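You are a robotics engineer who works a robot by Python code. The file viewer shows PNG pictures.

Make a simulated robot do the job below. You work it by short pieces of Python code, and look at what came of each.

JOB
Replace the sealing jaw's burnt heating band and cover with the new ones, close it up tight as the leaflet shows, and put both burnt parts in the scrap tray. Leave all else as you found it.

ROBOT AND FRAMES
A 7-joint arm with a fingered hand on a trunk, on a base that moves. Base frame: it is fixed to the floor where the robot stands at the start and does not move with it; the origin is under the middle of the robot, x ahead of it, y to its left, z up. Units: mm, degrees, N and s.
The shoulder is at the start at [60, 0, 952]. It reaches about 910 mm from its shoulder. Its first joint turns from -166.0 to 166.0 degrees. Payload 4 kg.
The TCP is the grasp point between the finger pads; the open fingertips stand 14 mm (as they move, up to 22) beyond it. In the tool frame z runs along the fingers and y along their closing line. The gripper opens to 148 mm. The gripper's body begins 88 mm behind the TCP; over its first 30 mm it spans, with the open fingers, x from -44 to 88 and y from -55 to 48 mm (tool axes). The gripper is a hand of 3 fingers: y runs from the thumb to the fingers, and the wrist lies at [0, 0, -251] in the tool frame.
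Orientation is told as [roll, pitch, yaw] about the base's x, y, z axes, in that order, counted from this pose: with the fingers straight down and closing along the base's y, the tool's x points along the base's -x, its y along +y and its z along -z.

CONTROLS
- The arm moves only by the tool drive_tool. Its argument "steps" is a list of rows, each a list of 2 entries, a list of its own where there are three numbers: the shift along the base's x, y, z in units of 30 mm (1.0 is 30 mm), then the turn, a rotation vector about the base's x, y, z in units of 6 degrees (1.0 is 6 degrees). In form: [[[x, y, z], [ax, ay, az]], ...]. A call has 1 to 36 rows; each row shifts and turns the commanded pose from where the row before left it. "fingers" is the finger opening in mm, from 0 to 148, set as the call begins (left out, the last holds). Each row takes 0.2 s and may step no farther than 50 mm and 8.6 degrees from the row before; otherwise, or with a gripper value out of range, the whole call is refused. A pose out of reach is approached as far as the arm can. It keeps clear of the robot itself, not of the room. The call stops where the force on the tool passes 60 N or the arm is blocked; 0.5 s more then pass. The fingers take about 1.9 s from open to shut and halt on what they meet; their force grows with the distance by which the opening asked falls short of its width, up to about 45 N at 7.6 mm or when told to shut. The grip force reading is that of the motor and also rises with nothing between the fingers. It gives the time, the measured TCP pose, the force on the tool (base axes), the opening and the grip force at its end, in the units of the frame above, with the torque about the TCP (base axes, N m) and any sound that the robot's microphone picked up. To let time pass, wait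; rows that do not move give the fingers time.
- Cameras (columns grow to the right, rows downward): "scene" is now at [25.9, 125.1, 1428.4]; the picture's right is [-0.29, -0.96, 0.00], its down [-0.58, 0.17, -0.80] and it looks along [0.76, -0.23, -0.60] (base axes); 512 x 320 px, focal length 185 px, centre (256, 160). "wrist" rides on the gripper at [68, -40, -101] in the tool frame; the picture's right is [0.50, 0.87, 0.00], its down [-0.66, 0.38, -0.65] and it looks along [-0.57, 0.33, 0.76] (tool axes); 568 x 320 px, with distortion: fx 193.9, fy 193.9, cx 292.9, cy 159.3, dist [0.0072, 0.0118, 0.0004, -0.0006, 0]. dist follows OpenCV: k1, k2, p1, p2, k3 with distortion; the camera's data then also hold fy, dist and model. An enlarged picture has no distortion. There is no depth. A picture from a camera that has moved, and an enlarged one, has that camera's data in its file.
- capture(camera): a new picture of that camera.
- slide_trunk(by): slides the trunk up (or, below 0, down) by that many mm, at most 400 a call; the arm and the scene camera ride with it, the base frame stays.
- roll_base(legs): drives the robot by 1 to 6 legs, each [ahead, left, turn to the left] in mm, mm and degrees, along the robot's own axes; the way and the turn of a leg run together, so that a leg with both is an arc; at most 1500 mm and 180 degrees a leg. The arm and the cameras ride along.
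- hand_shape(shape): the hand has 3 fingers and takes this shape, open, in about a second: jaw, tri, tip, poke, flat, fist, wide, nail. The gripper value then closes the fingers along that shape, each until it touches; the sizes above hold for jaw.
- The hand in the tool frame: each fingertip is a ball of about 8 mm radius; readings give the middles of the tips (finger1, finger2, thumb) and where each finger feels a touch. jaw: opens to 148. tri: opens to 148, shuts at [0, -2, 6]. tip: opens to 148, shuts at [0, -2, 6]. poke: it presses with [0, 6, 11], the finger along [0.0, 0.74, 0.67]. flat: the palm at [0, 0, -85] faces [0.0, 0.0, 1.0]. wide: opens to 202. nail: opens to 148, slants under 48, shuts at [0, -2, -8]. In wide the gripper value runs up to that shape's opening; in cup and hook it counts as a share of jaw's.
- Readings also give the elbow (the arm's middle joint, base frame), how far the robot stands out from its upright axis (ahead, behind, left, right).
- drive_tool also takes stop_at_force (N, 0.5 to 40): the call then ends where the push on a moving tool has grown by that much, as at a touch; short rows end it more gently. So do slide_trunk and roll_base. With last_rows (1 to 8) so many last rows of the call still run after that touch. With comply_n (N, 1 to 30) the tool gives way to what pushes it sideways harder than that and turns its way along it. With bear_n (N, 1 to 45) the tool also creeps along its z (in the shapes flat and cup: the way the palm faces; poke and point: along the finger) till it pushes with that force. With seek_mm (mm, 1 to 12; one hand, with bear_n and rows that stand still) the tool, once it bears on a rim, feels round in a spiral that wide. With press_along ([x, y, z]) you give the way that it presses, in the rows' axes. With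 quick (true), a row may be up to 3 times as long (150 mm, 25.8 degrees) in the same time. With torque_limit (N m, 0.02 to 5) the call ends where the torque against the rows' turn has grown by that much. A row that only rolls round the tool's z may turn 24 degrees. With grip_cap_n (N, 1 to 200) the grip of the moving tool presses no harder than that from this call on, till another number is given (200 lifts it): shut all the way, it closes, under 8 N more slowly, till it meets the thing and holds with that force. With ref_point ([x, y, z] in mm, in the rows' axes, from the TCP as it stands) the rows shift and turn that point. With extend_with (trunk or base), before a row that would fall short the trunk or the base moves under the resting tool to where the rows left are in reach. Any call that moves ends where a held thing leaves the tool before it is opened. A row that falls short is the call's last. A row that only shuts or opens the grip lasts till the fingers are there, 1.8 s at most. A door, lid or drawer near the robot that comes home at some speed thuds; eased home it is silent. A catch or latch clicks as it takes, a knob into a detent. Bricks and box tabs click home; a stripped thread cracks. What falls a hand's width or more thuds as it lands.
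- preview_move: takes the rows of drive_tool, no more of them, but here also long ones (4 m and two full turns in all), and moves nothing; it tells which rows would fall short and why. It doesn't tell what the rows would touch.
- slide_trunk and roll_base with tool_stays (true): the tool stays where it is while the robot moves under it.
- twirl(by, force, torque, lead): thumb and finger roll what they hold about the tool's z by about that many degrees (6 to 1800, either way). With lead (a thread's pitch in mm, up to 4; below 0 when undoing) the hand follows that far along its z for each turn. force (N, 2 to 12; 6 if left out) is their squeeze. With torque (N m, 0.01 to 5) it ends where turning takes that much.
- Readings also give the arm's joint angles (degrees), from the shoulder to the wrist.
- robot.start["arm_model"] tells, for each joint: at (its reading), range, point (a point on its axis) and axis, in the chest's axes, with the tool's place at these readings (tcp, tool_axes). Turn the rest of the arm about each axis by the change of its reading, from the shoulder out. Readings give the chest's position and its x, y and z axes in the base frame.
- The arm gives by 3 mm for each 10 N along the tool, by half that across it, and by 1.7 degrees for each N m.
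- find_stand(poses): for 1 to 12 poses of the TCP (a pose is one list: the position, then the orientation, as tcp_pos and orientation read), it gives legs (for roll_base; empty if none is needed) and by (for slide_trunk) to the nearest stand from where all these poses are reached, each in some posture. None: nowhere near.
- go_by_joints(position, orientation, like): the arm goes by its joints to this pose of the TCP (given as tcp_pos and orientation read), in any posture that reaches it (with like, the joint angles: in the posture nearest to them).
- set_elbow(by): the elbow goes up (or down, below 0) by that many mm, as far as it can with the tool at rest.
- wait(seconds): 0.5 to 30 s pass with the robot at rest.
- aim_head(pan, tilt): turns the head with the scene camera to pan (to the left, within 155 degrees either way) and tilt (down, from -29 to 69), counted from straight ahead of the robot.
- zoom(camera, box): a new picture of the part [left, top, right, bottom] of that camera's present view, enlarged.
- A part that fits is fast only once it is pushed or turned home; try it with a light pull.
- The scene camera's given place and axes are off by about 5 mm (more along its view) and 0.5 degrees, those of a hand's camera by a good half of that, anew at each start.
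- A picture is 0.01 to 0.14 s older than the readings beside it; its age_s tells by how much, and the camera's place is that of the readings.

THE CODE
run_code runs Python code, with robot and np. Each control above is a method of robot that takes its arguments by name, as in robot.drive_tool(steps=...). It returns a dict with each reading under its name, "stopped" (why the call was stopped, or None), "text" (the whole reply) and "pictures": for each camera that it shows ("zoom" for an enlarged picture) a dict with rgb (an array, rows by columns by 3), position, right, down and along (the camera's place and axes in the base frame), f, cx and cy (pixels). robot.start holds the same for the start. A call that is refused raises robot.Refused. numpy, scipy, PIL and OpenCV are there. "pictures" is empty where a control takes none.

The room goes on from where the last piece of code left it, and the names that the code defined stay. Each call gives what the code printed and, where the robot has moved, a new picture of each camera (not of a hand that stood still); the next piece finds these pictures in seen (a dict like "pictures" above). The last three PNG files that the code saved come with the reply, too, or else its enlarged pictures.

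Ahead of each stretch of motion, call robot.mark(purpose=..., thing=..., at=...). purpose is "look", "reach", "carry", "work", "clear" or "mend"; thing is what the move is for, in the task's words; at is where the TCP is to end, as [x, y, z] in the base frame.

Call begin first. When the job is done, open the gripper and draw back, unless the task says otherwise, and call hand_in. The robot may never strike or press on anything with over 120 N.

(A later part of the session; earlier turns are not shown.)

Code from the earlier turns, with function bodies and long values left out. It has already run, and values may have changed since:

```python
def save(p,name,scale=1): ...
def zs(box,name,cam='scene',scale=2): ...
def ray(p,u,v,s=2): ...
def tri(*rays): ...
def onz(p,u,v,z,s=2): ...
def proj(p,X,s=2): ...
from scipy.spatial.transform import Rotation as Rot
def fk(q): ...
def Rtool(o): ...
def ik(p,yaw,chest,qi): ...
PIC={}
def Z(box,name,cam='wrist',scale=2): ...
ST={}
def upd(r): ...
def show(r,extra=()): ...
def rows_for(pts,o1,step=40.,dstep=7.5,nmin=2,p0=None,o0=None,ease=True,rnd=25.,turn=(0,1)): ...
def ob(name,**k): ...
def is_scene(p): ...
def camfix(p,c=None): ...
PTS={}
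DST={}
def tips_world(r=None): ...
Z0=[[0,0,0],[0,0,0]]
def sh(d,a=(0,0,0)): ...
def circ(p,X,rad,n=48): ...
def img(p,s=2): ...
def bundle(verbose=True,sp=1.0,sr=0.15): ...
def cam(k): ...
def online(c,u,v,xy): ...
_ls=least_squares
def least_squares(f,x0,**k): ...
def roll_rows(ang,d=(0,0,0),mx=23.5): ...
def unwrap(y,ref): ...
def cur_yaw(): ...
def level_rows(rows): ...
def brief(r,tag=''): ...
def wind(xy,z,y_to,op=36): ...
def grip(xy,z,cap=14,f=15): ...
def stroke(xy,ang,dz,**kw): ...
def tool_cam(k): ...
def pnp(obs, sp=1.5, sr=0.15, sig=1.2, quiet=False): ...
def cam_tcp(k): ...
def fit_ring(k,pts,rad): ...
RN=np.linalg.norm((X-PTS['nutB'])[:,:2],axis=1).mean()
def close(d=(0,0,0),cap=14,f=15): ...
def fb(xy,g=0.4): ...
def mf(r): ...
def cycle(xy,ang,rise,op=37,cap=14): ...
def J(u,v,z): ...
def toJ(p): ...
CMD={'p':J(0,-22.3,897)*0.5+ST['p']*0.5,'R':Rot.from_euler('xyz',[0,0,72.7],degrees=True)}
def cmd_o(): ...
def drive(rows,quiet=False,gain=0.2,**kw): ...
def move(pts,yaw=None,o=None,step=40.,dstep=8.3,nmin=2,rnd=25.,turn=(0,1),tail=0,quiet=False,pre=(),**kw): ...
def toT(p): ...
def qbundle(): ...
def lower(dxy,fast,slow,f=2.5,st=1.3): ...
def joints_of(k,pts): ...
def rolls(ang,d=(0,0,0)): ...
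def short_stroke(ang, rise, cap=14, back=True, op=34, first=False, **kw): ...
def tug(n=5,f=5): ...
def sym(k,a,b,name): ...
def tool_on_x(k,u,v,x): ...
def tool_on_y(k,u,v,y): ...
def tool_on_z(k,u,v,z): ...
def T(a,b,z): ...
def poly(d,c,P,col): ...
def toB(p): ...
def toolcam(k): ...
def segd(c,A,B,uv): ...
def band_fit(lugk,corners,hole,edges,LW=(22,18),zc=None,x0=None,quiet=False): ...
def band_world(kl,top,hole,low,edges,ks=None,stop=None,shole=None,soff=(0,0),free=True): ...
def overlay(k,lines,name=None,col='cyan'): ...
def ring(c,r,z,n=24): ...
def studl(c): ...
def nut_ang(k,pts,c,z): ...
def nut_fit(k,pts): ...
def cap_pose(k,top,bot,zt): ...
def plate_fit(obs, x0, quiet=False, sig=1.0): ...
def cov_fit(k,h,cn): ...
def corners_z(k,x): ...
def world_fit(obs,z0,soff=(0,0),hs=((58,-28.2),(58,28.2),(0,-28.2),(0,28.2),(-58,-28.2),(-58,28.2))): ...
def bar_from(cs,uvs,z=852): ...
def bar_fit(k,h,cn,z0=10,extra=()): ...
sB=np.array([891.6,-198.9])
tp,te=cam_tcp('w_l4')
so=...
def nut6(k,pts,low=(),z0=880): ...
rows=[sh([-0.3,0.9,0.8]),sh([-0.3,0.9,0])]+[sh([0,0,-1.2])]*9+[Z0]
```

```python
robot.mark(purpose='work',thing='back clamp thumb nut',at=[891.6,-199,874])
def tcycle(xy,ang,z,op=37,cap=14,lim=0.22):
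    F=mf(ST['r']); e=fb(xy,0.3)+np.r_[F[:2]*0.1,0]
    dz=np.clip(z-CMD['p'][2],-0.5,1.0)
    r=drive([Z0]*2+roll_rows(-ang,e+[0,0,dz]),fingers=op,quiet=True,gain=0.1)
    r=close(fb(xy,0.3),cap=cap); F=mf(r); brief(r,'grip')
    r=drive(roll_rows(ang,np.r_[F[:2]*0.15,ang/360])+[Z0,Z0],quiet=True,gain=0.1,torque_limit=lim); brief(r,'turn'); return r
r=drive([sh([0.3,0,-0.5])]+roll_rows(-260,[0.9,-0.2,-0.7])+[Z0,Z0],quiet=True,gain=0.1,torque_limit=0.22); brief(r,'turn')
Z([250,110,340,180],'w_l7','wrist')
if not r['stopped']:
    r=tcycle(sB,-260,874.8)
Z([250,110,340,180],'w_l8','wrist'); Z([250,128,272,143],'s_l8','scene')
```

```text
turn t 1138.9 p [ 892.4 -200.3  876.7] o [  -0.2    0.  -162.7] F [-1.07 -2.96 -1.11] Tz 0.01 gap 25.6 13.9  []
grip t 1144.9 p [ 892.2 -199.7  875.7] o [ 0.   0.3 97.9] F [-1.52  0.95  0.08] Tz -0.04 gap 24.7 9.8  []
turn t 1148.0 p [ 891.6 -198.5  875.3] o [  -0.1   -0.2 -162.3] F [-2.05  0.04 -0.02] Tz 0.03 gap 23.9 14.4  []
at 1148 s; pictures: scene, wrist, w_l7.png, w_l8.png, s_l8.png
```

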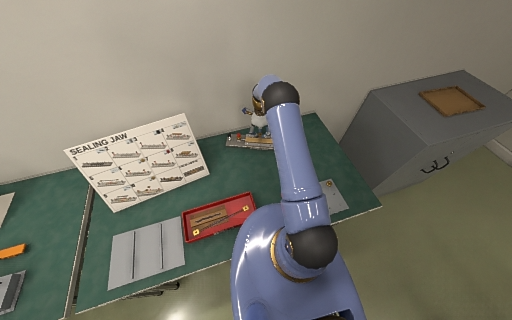

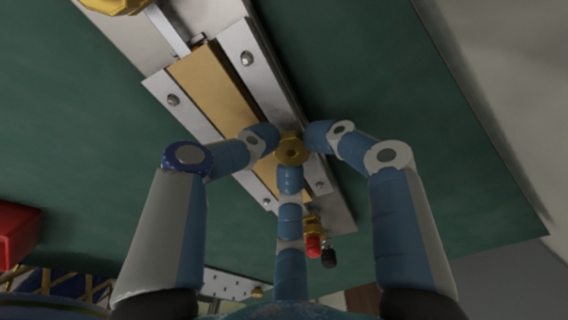

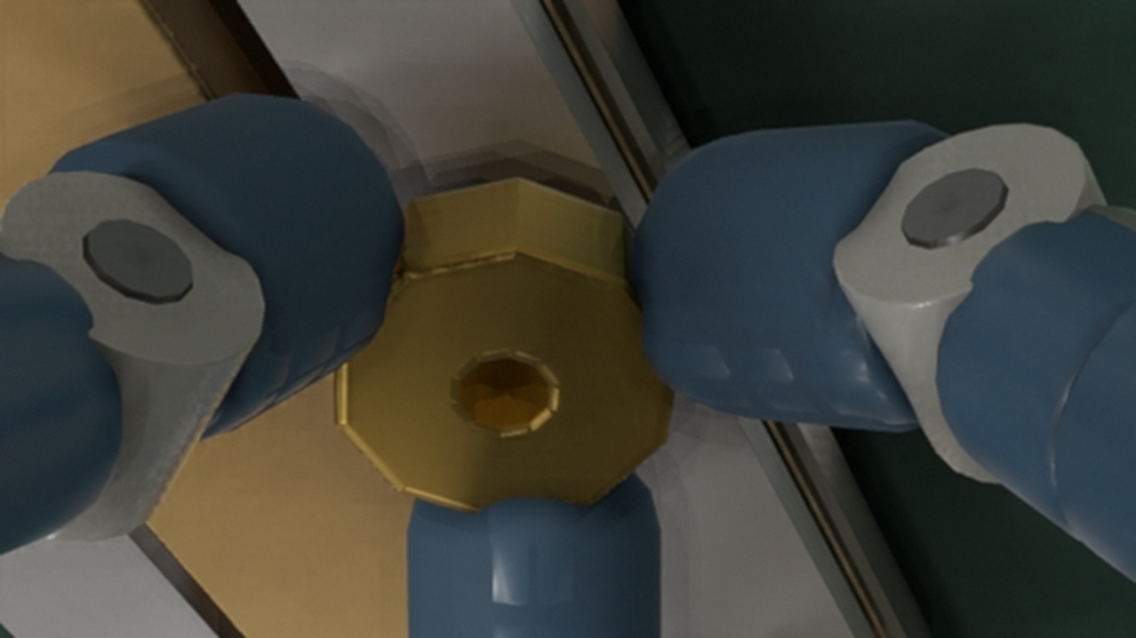

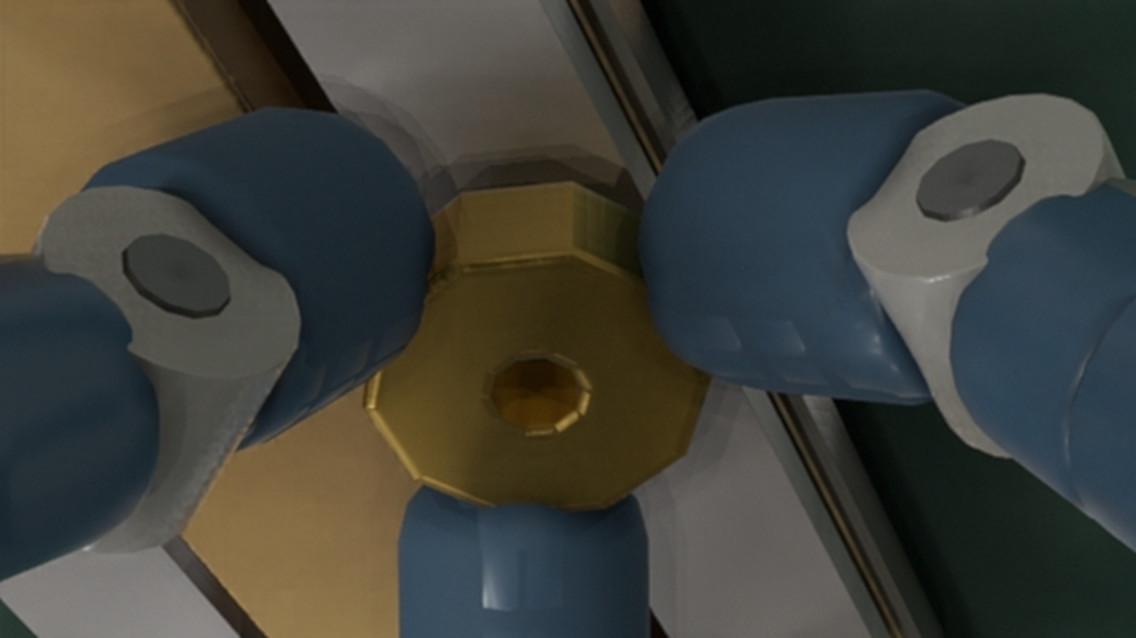

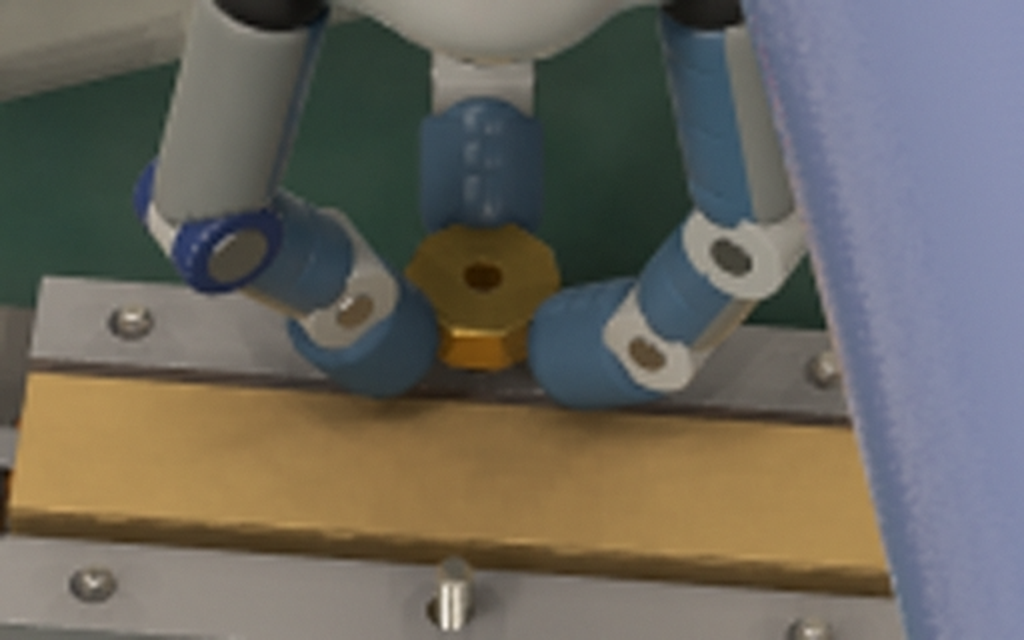

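```python
print(CMD['p'],online(cam('s_l8'),483-so[0],276-so[1],[891.9,-198.9]))
for z in (874.3,873.9,873.7,873.6,873.6):
    r=tcycle(sB,-260,z)
    if r['stopped'] or r['wrist_torque'][2]>0.1: break
print(CMD['p'],cmd_o())
Z([250,110,340,180],'w_l9','wrist'); Z([250,128,272,143],'s_l9','scene')
```

```text
[ 891.03 -198.69  874.41] [ 891.9  -198.92  873.94]
grip t 1154.0 p [ 891.6 -197.8  874.9] o [ 0.2  0.1 97.9] F [ 0.25  0.1  -0.25] Tz -0.02 gap 22.0 9.5  []
turn t 1157.1 p [ 891.2 -199.3  876.1] o [  -0.1    0.1 -162.5] F [-2.98 -0.16  0.4 ] Tz 0.06 gap 21.5 13.6  []
grip t 1164.2 p [ 892.7 -198.9  874.7] o [ 0.   0.3 97.6] F [ 1.28 -1.28  0.02] Tz 0.01 gap 22.4 12.2  []
turn t 1167.5 p [ 893.  -196.4  873.5] o [  -0.1   -0.1 -162.4] F [0.49 2.56 0.08] Tz 0.03 gap 23.0 14.0  []
grip t 1173.3 p [ 890.9 -198.2  873.6] o [ 0.  -0.2 97.8] F [-0.83 -0.62  0.01] Tz -0.01 gap 25.3 13.9  []
turn t 1176.5 p [ 892.6 -198.3  872.5] o [  -0.1    0.  -162.3] F [ 0.52  0.62 -0.15] Tz 0.01 gap 24.8 13.7  []
grip t 1182.2 p [ 891.8 -198.5  873.1] o [-0.3  0.2 97.9] F [0.13 0.49 0.18] Tz 0.04 gap 22.9 10.2  []
turn t 1185.8 p [ 893.1 -199.4  872.5] o [   0.2    0.3 -162.4] F [3.21 2.94 0.45] Tz 0.09 gap 23.8 13.9  []
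grip t 1192.5 p [ 890.3 -200.4  871.3] o [-0.1 -0.1 97.7] F [-1.8  -0.4  -0.08] Tz 0.02 gap 25.2 8.9  []
turn t 1194.5 p [ 891.3 -194.9  872.7] o [  0.1   0.1 -24.8] F [4.5 2.9 2.1] Tz 0.01 gap 24.4 14.1 stopped in row 7: the torque grew by the amount asked; the commanded pose is now the measured one []
[ 891.3 -194.9  872.7] [ -0.07   0.02 -24.8 ]
at 1195 s; pictures: scene, wrist, w_l9.png, s_l9.png
```

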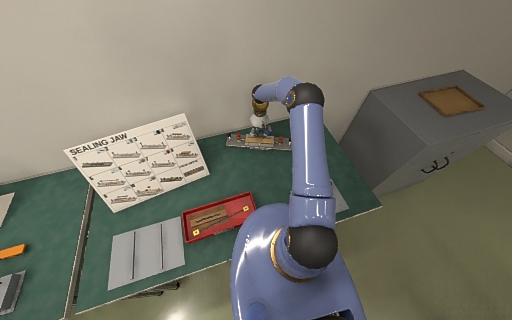

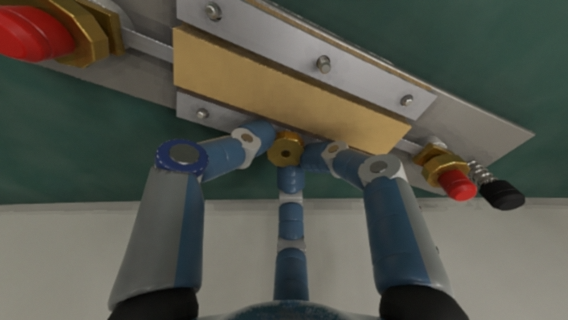

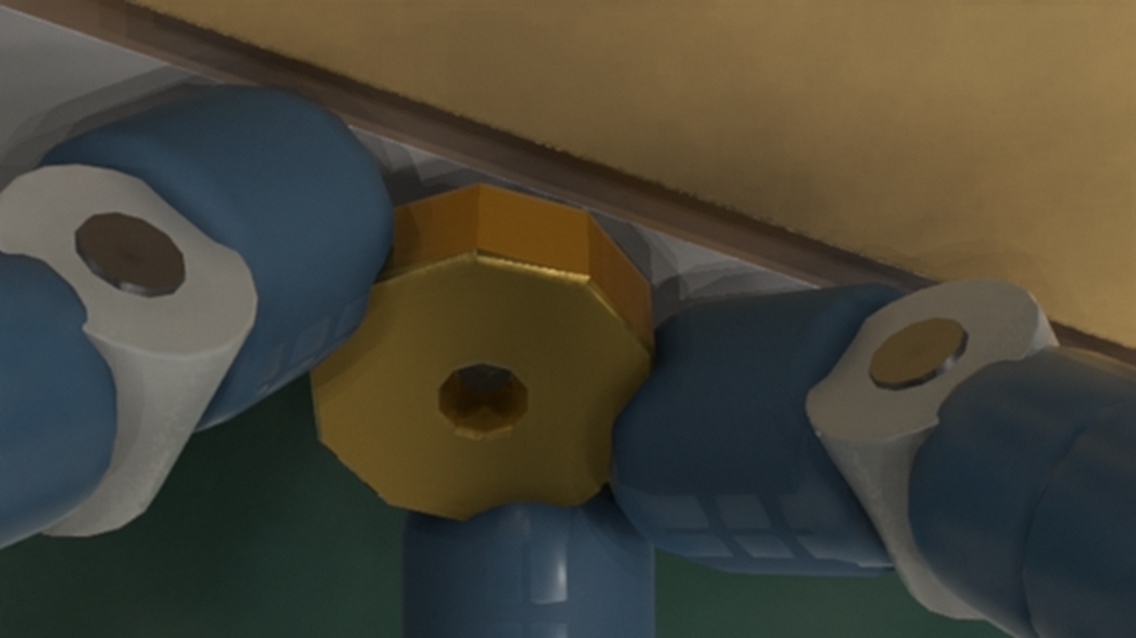

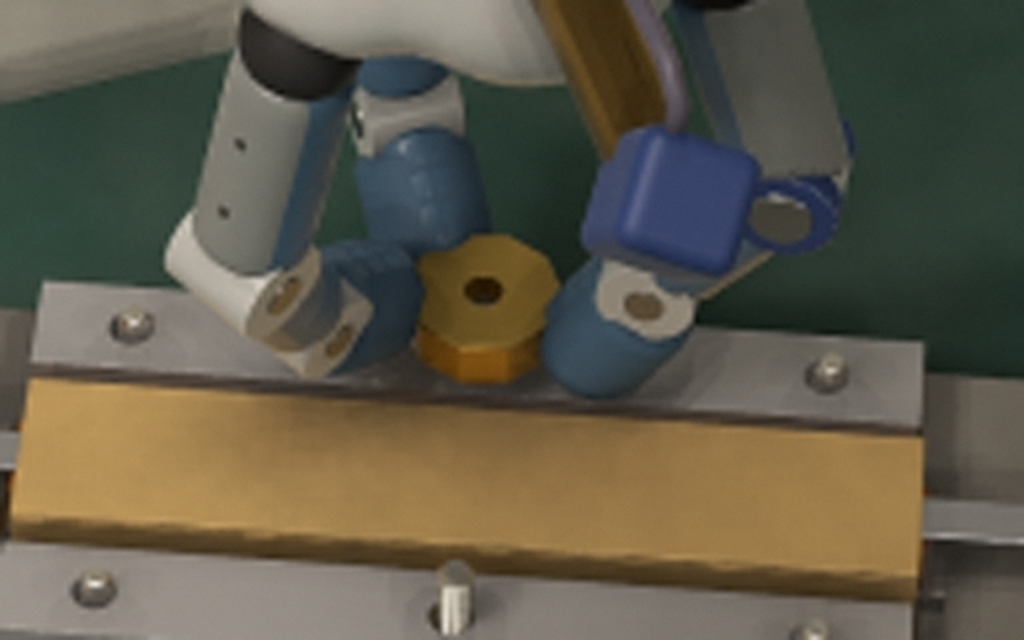

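```python
d=np.array([891.7,-198.9,873.3])-CMD['p']; d[:2]=np.clip(d[:2],-3,3)
r=drive([Z0,sh(d*0.5),sh(d*0.5),Z0,Z0],fingers=37,quiet=True,gain=0.2); brief(r,'open')
Z([250,110,340,180],'w_l10','wrist')
r=drive([Z0]*5,fingers=12,grip_cap_n=28,quiet=True,gain=0.1); brief(r,'grip')
r=drive([sh([0,0,0],[0,0,-5])]*20+[Z0,Z0],torque_limit=0.46)
Z([250,110,340,180],'w_l11','wrist'); Z([250,128,272,143],'s_l11','scene')
```

```text
open t 1197.5 p [ 891.3 -198.9  874.6] o [  0.    0.4 -24.7] F [-0.09 -0.12  0.23] Tz 0.01 gap 35.7 0.0  []
grip t 1199.1 p [ 891.5 -197.6  872.7] o [  0.    0.4 -24.7] F [0.76 1.13 0.01] Tz -0.01 gap 24.8 28.4  []
time=1205.1 | tcp_pos=[888.5, -195.5, 879.1] | orientation=[0.0, 0.5, -124.5] | contact_force=[-6.3, 4.6, 11.8] | wrist_torque=[0.1, 0.05, 0.03] | finger_gap=9.8 | finger_force=1.2 | fingertips=[[8.4, -7.1, 0.5], [0.2, 2.0, -0.5], [0.5, -12.8, 6.2]] | stopped=None
    mean force: [-7.13, 5.89, 11.91]
    touch: [[5.4, -4.7, 8.4], [1.6, -3.6, 6.7], [1.7, -7.1, 7.4]]
    joint angles: [3.2, 57.4, 2.2, 72.4, -2.0, 50.1, 34.0]
    joints allow a turn about the tool's z of: [170.0, -240.0]
    cmd [ 891.61 -198.05  873.47] [  -0.05    0.13 -124.77]
at 1205 s; pictures: scene, wrist, w_l10.png, w_l11.png, s_l11.png
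```

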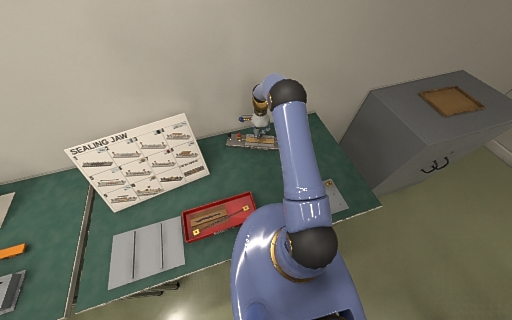

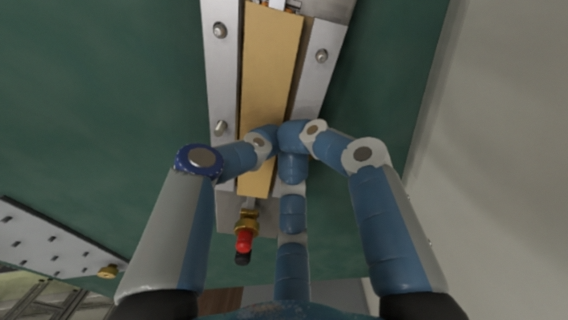

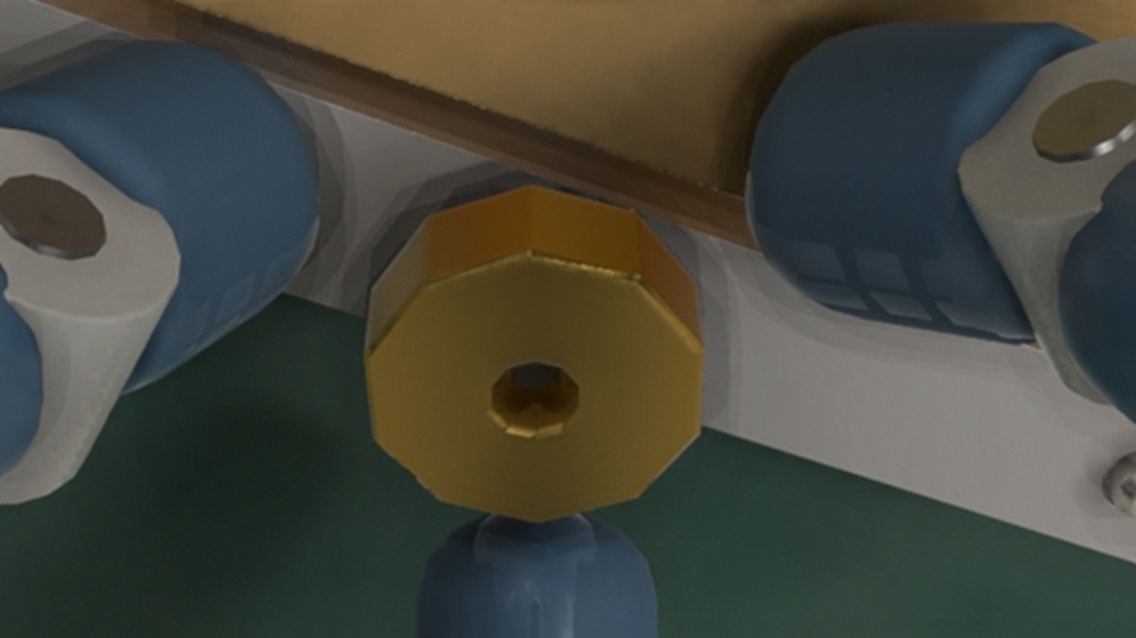

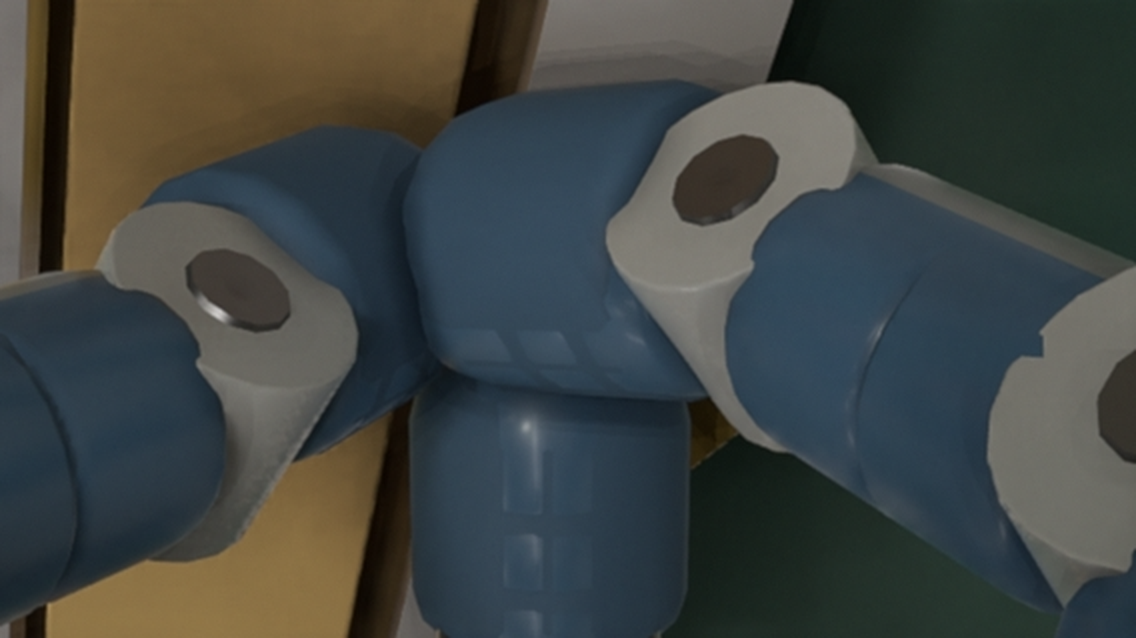

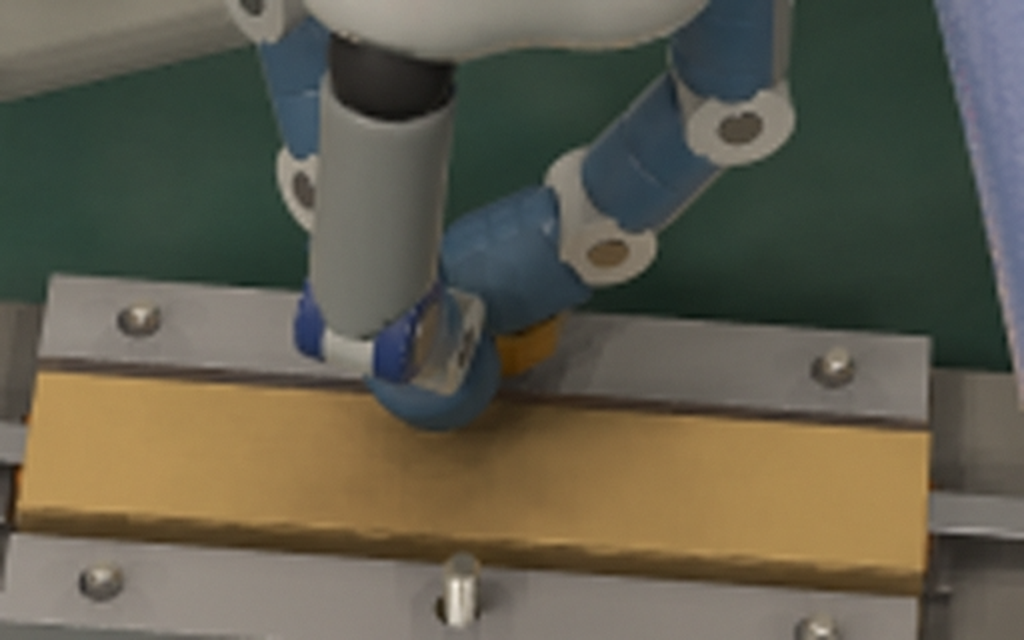

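```python
robot.mark(purpose='mend',thing='back clamp thumb nut',at=[891.7,-198.9,872])
r=drive([sh([0,0,4]),sh([0,0,4]),sh([0,0,2])],quiet=True,gain=0); brief(r,'up')
r=drive([Z0,Z0]+roll_rows(100,[0,0,0])+[sh([0,0,-3]),sh([0,0,-3]),sh([0,0,-2]),Z0],fingers=38,quiet=True,gain=0.2); brief(r,'open')
print(CMD['p'])
Z([250,110,340,180],'w_l12','wrist'); Z([150,0,470,220],'w_l12p','wrist'); Z([250,128,272,143],'s_l12','scene')
```

```text
up t 1206.3 p [ 888.1 -195.6  885.5] o [  -0.2    0.3 -124.5] F [-0.6  1.2  3. ] Tz 0.03 gap 12.7 0.1 stopped in row 3: the held thing left the tool; the commanded pose is now the measured one []
open t 1209.2 p [ 888.  -196.5  877.6] o [  0.    0.2 -24.5] F [0.1 0.7 0. ] Tz 0.04 gap 38.5 0.1  []
[ 888.08 -195.78  877.52]
at 1209 s; pictures: scene, wrist, w_l12.png, w_l12p.png, s_l12.png
```

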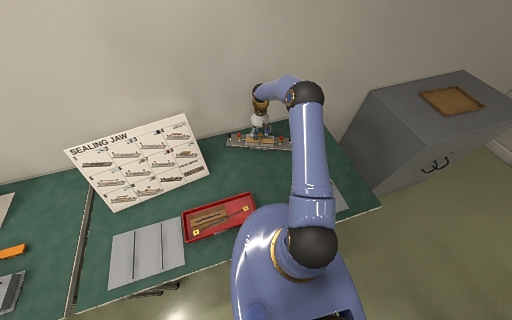

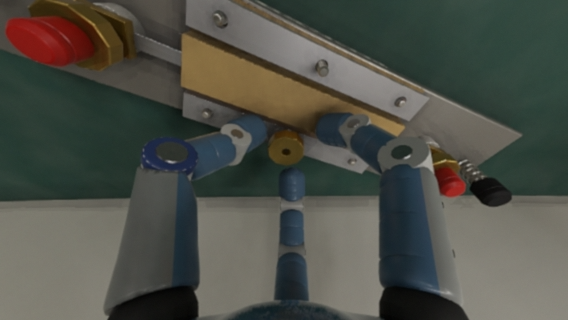

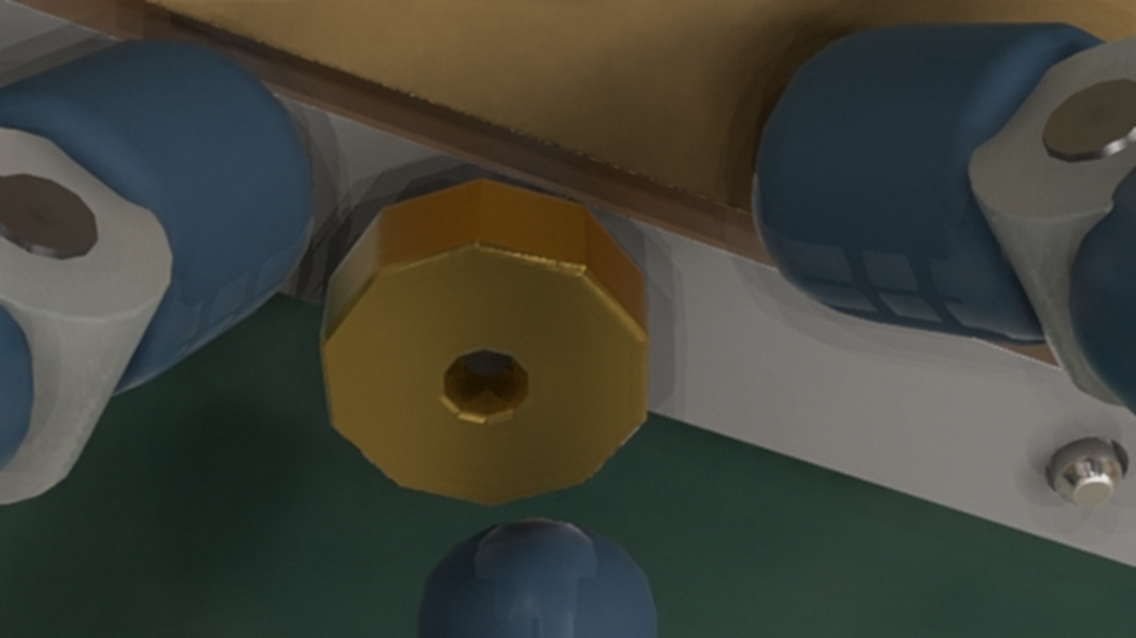

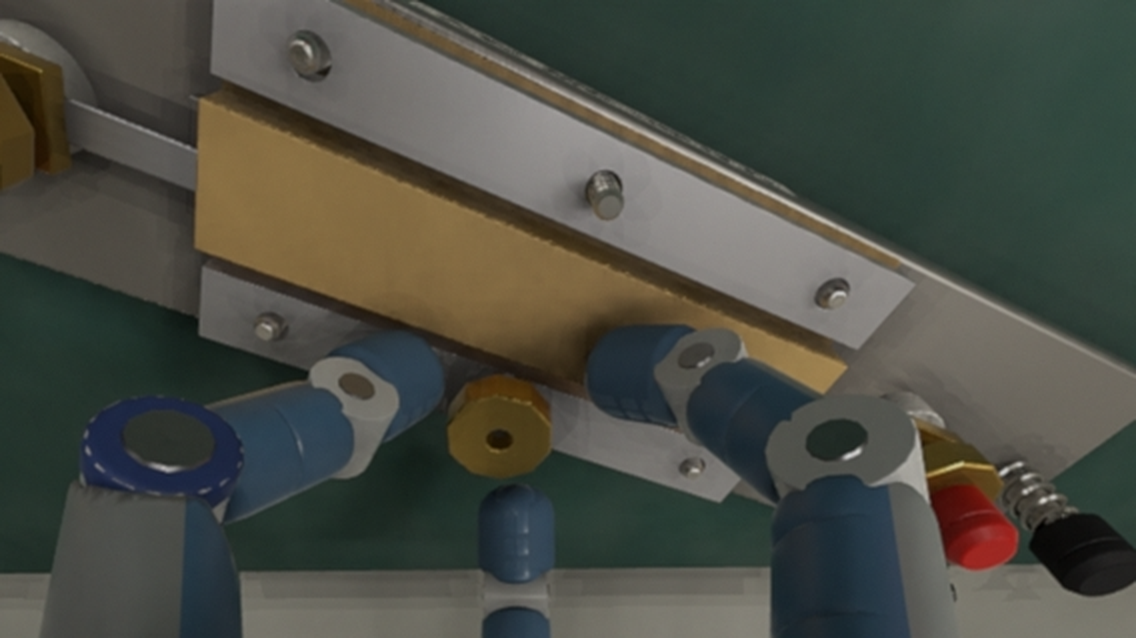

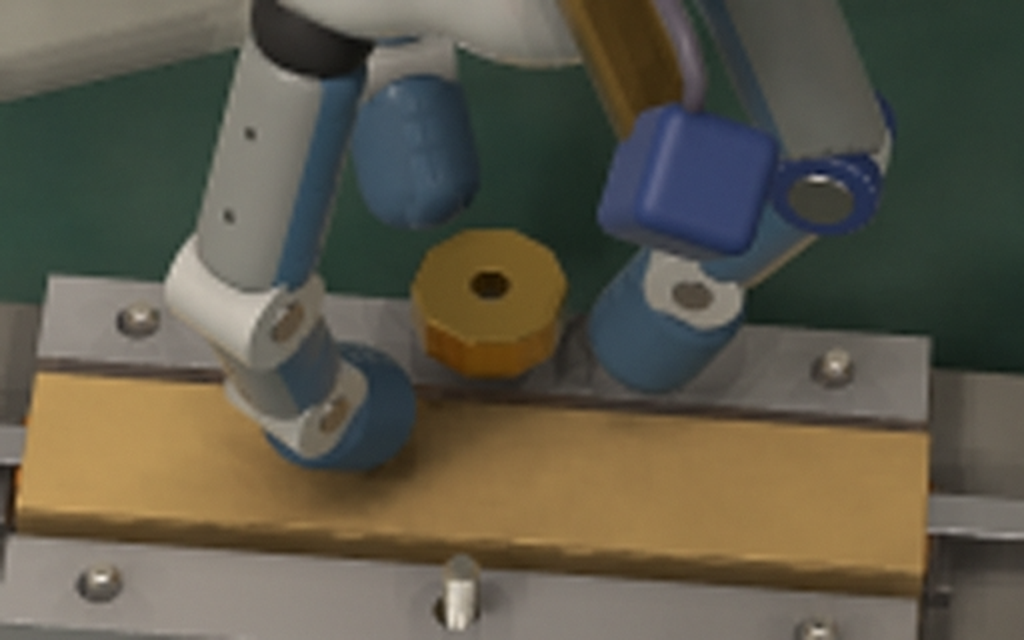

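```python
cs=cam('s_l12')
prs=[((139.5,317),'pinBL'),((834.5,363.5),'pinBR'),((102.5,578),'pinFL'),((463,565),'studF')]
shf=np.array([onz(cs,u-so[0],v-so[1],PTS[k][2])-PTS[k] for (u,v),k in prs]); print(shf.round(2))
JS=shf.mean(0); JS[2]=0
PJ={k:PTS[k]+JS for k in ('pinFL','pinBL','pinFR','pinBR','studF','studB')}
pnp([('w_l12p',(302,50),PJ['pinFL']),('w_l12p',(608,206),PJ['studF']),('w_l12p',(838,296),PJ['pinFR']),('w_l12p',(264,331),PJ['pinBL']),('w_l12',(1093,491),PJ['pinBR'])],sig=2)
tp,te=cam_tcp('w_l12'); n=onz(cam('w_l12'),486,386,870.9); print(tp,te,n,ST['p'])
print(tri(ray(cam('w_l12'),486,386),ray(cs,490-so[0],285-so[1])))
```

```text
[[-0.05 -0.75  0.  ]
 [ 0.5  -0.9   0.  ]
 [ 0.15 -1.04  0.  ]
 [ 1.38 -2.2  -0.  ]]
pose fix [-130.81 -153.92  153.1 ] [10.23  1.23 -3.89] res [ 493.86  318.9   118.76  152.   -203.05   34.66  483.15  108.48 -305.13 -191.06]
[ 756.43 -337.93 1031.26] [  8.6    5.86 -28.05] [ 879.01 -317.21  870.9 ] [ 888.  -196.5  877.6]
(array([1138.87, -266.48,  562.71]), [14.4, 14.4])
at 1209 s; pictures: none, as the robot has not moved
```

```python
for k in ['w_l12','w_l12p']:
    DST.pop(k,None)
print(ST['p'],ST['o']); print(ST['r']['text'])
Z([150,0,470,220],'w_m1p'); Z([250,110,340,180],'w_m1'); Z([225,120,300,166],'s_m1','scene')
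```

```text
[ 888.  -196.5  877.6] [  0.    0.2 -24.5]
time: 1209.2
tcp_pos: [888.0, -196.5, 877.6]
orientation: [0.0, 0.2, -24.5]
contact_force: [0.1, 0.7, 0.0]
wrist_torque: [-0.01, 0.01, 0.04]
finger_gap: 38.5
finger_force: 0.1
shape: tip
fingertips: [[24.4, 13.7, 6.4], [-24.3, 14.5, 6.0], [-0.4, -27.3, 6.7]]
joint angles: [14.6, 59.9, 22.7, 71.9, -24.6, 53.1, -52.6]
elbow: [615.6, -243.4, 1297.0]
joints allow a turn about the tool's z of: [270.0, -140.0]
trunk travel left (down, up): [-592.0, -2.0]
robot x, y, heading: [250.9, -180.1, 0.3]
stands out: [704.0, 318.0, 324.0, 289.0]
chest position: [252.3, -180.1, 1158.0]
chest axes: [[1.0, 0.0031, -0.0002], [-0.0031, 1.0, 0.0], [0.0002, 0.0, 1.0]]
head pan, tilt: [-12.0, 55.9]
at 1209 s; pictures: w_m1p.png, w_m1.png, s_m1.png
```

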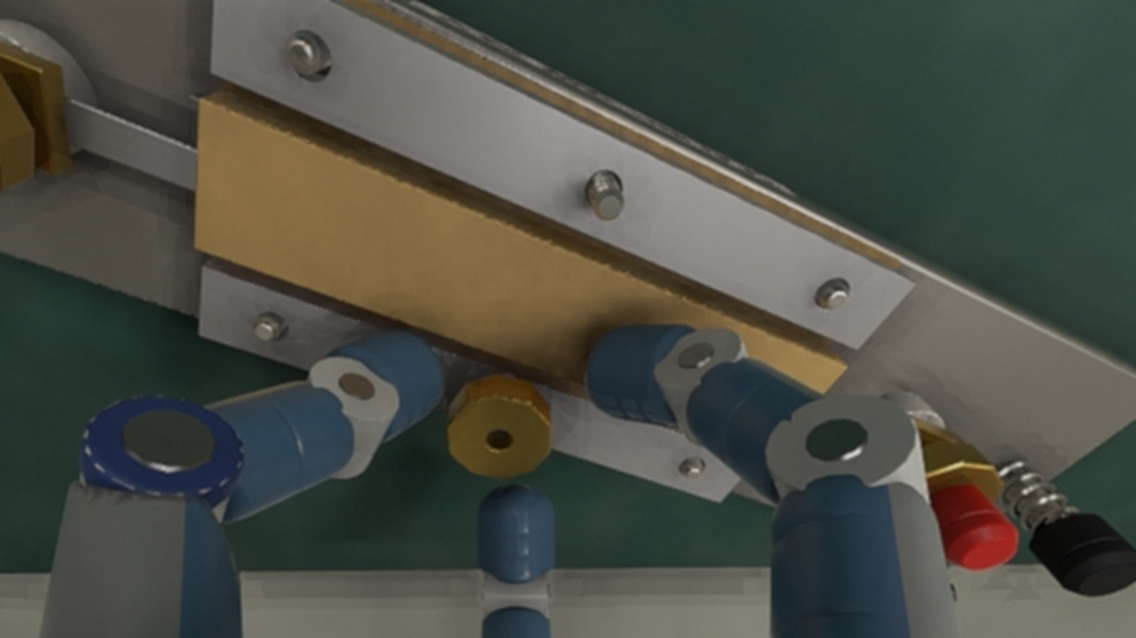

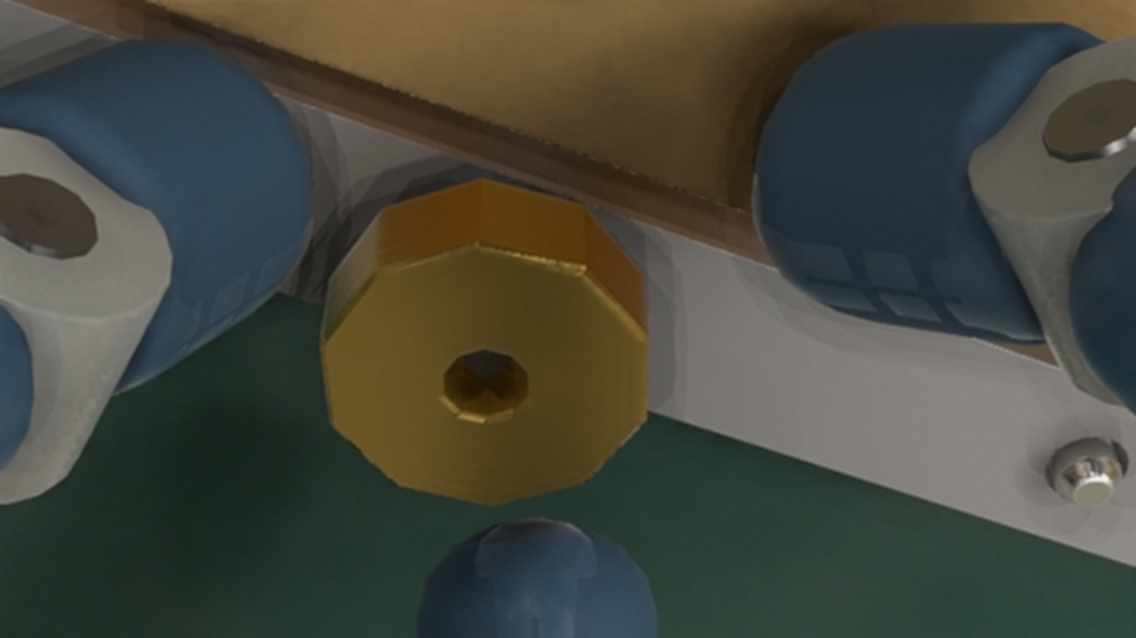

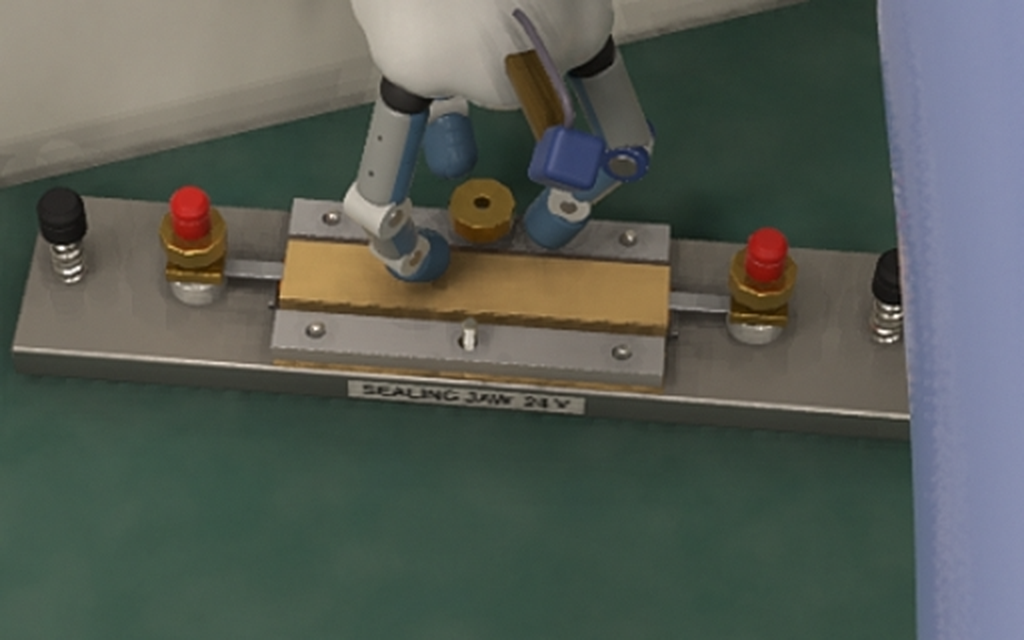

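```python
obs=[('w_m1p',(303,53),'pinFR'),('w_m1p',(838,297),'pinFL'),('w_m1p',(264,331),'pinBR'),('w_m1p',(608,205),'studF'),('w_m1',(1094,491),'pinBL')]
pnp(obs)
print(cam_tcp('w_m1'))
pts=[(478,243),(583,268),(645,340),(646,412),(590,478),(492,504),(394,480),(329,416),(323,341),(379,269)]
print('RN',RN)
print(fit_ring('w_m1',pts,RN))
c=cam('w_m1'); P=np.array([onz(c,u,v,870.8) for u,v in pts]); print(P.mean(0), np.linalg.norm(P-P.mean(0),axis=1))
print([k for k in PIC if 'leaf' in k or 'lf' in k]); print(list(PIC)[:40])
print(robot.start['text'][:1500])
```

```text
pose fix [0.17 0.99 0.76] [-0.13  0.2   0.02] res [-3.02 -0.32 -0.1   1.01  1.82  0.57  3.32  1.18 -0.62 -1.  ]
(array([ 888.25, -195.26,  878.04]), array([ -0.25,   0.36, -24.59]))
RN 12.971617465843186
(array([ 893.33, -198.98,  867.91]), array([-0.1 ,  0.03, -0.06,  0.02,  0.08, -0.02, -0.09,  0.03,  0.  ,  0.09]))
[ 890.85 -199.05  870.8 ] [12.34 12.48 12.49 12.67 12.84 12.8  12.72 12.74 12.6  12.57]
[]
['s_jaw', 'w0_jaw', 'w0_peg', 'w1_a', 'w1_b', 'w1_c', 'w1_peg', 'w1_cov', 's_cov', 'pw1', 'pw2', 'ps1', 'pj', 'pa', 'pb', 'pc', 'w2_a', 'w2_b', 'w2_c', 'w3_a', 'w4_a', 'w5_a', 'w5_wall', 'w5_b', 'w5_c', 'w6_a', 'w7_a', 'w8_a', 'w8_b', 'w8_c', 'w8_d', 'w8_e', 'w9_a', 'w10_a', 'w10_b', 'w10_c', 'w11_a', 'w12_a', 'w13_a', 'w14_a']
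time: 0.0
tcp_pos: [216.7, -252.4, 996.3]
orientation: [0.0, 0.0, 0.0]
contact_force: [0.2, -0.4, 0.4]
wrist_torque: [0.0, 0.02, 0.0]
finger_gap: 147.9
finger_force: 0.1
shape: jaw
fingertips: [[70.2, 41.8, 6.5], [-71.1, 40.5, 6.0], [-1.4, -81.6, 5.9]]
joint angles: [14.8, -13.7, -36.2, 114.4, -8.3, 76.8, -138.3]
elbow: [5.6, -7.0, 1286.0]
trunk travel left (down, up): [-387.0, 203.0]
robot x, y, heading: [0.4, 0.8, 0.1]
stands out: [299.0, 285.0, 317.0, 343.0]
chest position: [-1.0, -0.6, 951.8]
chest axes: [[1.0, 0.0, 0.0], [0.0, 1.0, 0.0], [0.0, 0.0, 1.0]]
head pan, tilt: [-16.7, 37.0]
at 1209 s; pictures: none, as the robot has not moved
```

```python
import os,glob
fs=sorted(glob.glob('*.png'),key=os.path.getmtime); print(os.getcwd(),fs[:30])
cs=cam('s_m1')
for nm,uv in [('pinFL',(316,328)),('pinFR',(622,350)),('pinBL',(332,215)),('pinBR',(629,235)),('studF',(470,325))]:
    print(nm,proj(cs,PTS[nm])-np.array(uv))
off=np.mean([proj(cs,PTS[nm])-np.array(uv) for nm,uv in [('pinFL',(316,328)),('pinFR',(622,350)),('pinBL',(332,215)),('pinBR',(629,235))]],0)
print(off)
print(tri(ray(cs,482+off[0]-0.5,203+off[1]-0.5),ray(cam('w_m1'),486,384)))
p=robot.capture(camera='scene')
from PIL import Image
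Image.fromarray(p['pictures']['scene']['rgb']).resize((1024,640)).save('s_full.png')
```

```text
/workdir/runs/start0 ['leaf.png', 'spare.png', 'l1.png', 'l2.png', 'l3.png', 'w1.png', 's1.png', 'w2.png', 'jaw.png', 'S.png', 'W0.png', 'S1.png', 'W1.png', 'a.png', 'b.png', 'c.png', 's_jaw.png', 'w0_jaw.png', 'w0_peg.png', 'W.png', 'w1_a.png', 'w1_b.png', 'w1_c.png', 'w1_peg.png', 'w1_cov.png', 's_cov.png', 'w2_a.png', 'w2_b.png', 'w2_c.png', 'w3_a.png']
pinFL [-2.06  0.07]
pinFR [-1.48  0.19]
pinBL [-1.56  1.17]
pinBR [-2.06  2.13]
studF [-4.57  0.55]
[-1.79  0.89]
(array([ 890.47, -198.98,  872.42]), [0.3, 0.3])
at 1209 s; pictures: s_full.png
```

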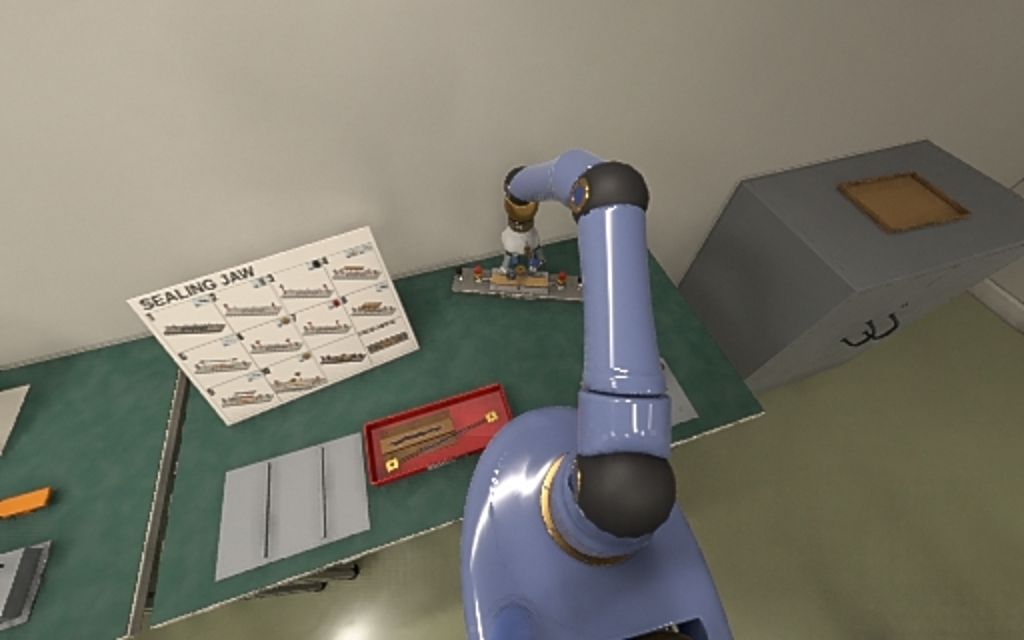

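```python
Z([60,108,215,216],'s_leaf','scene'); Z([125,140,213,200],'s_leaf2','scene'); Z([88,160,176,215],'s_leaf3','scene')
```

```text
at 1209 s; pictures: s_leaf.png, s_leaf2.png, s_leaf3.png
```

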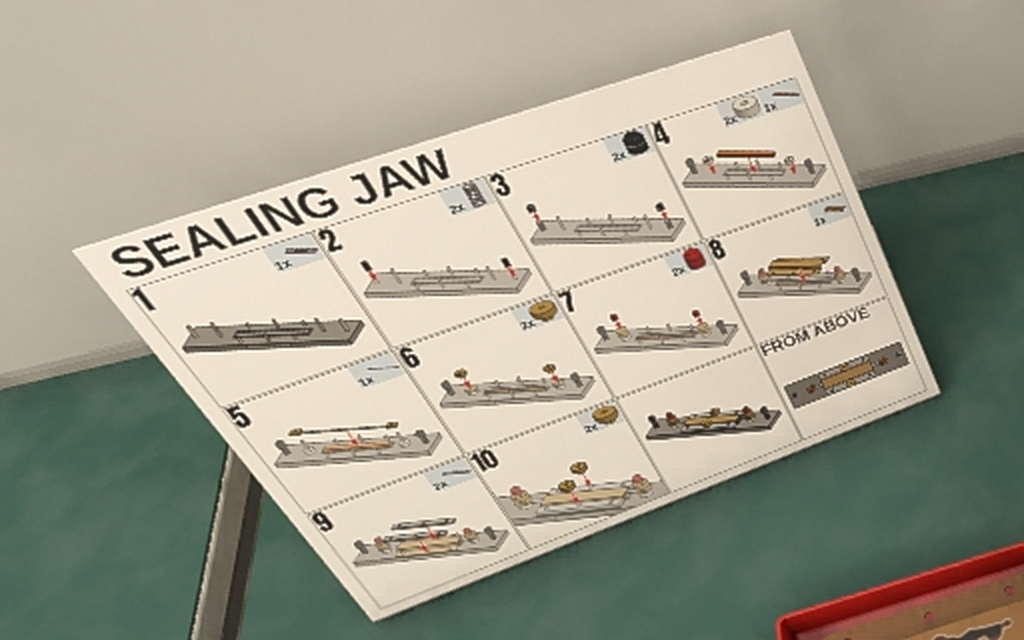

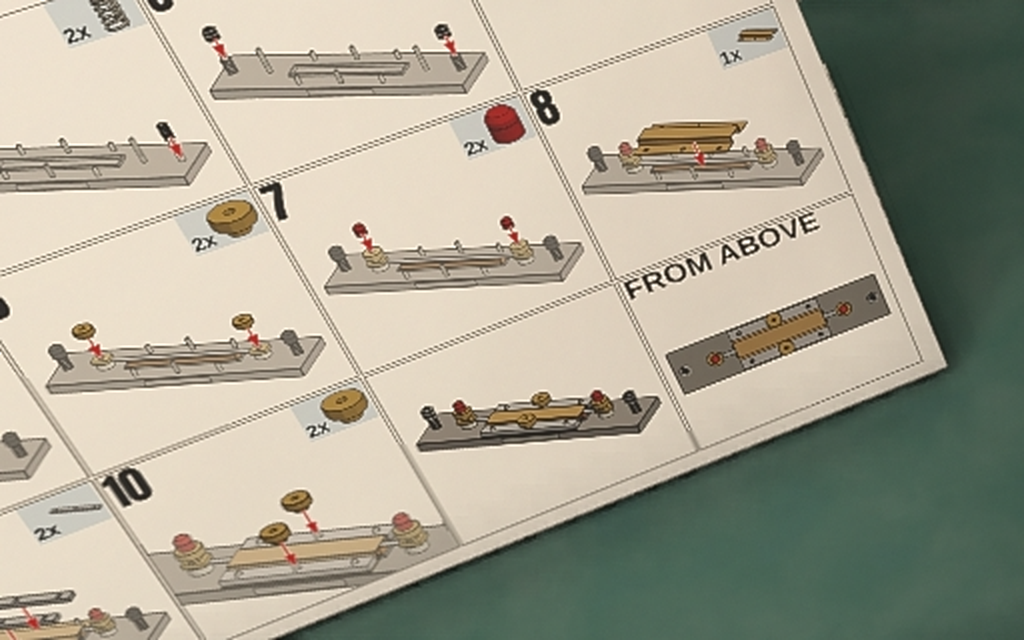

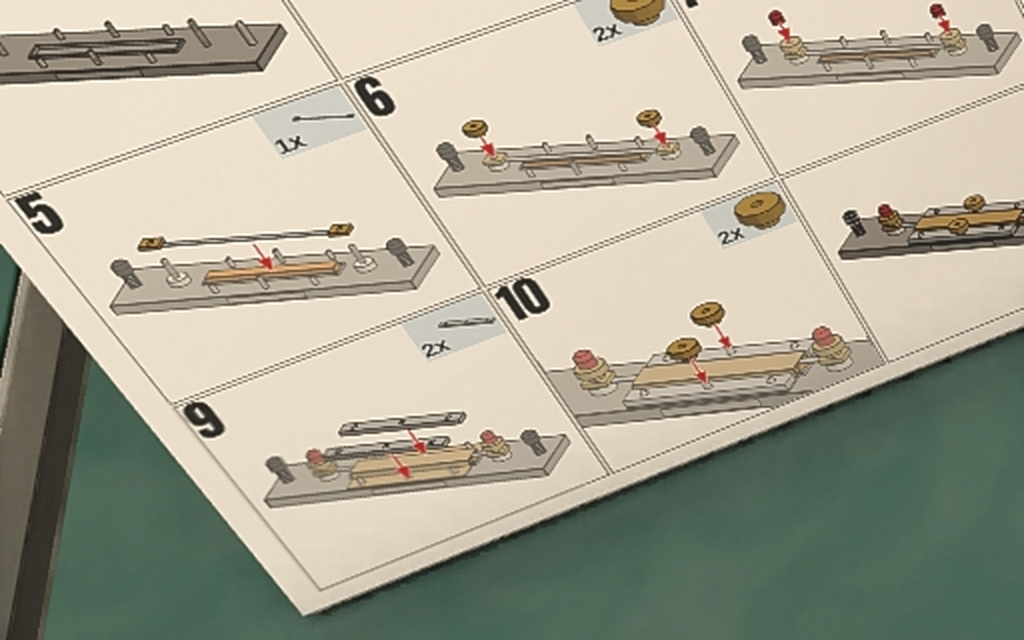

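```python
xyB=np.array([891.5,-200.2])
robot.mark(purpose='mend',thing='back clamp nut',at=[891.5,-200.2,872.3])
d=np.r_[xyB-ST['p'][:2],872.4-ST['p'][2]]
r=drive([sh([d[0]*0.6,d[1]*0.6,d[2]*0.25]),sh([d[0]*0.4,d[1]*0.4,d[2]*0.35]),sh([0,0,d[2]*0.25]),sh([0,0,d[2]*0.15]),Z0],quiet=True,stop_at_force=4); brief(r,'down'); print(r['fingertips'])
r=close(fb(xyB,0.3),cap=12); brief(r,'grip'); print(r['fingertips'], [l for l in r['text'].split('\n') if 'touch' in l])
Z([250,110,340,180],'w_m2')
```

```text
down t 1210.4 p [ 892.1 -199.   874.4] o [  0.    0.2 -24.6] F [0.8 0.4 0.9] Tz 0.02 gap 38.6 0.1  []
[[23.6, 13.9, 7.1], [-24.3, 14.5, 6.0], [-0.4, -27.3, 6.7]]
grip t 1212.1 p [ 891.3 -198.7  872.6] o [  0.    0.2 -24.6] F [0.75 0.23 0.39] Tz 0.02 gap 23.6 10.5  []
[[15.5, 9.3, 5.2], [-16.2, 8.4, 5.6], [-0.8, -17.9, 4.7]] ['touch: [[10.8, 4.6, 4.5], [-11.6, 5.4, 5.2], [0.3, -11.7, 5.0]]']
at 1212 s; pictures: scene, wrist, w_m2.png
```

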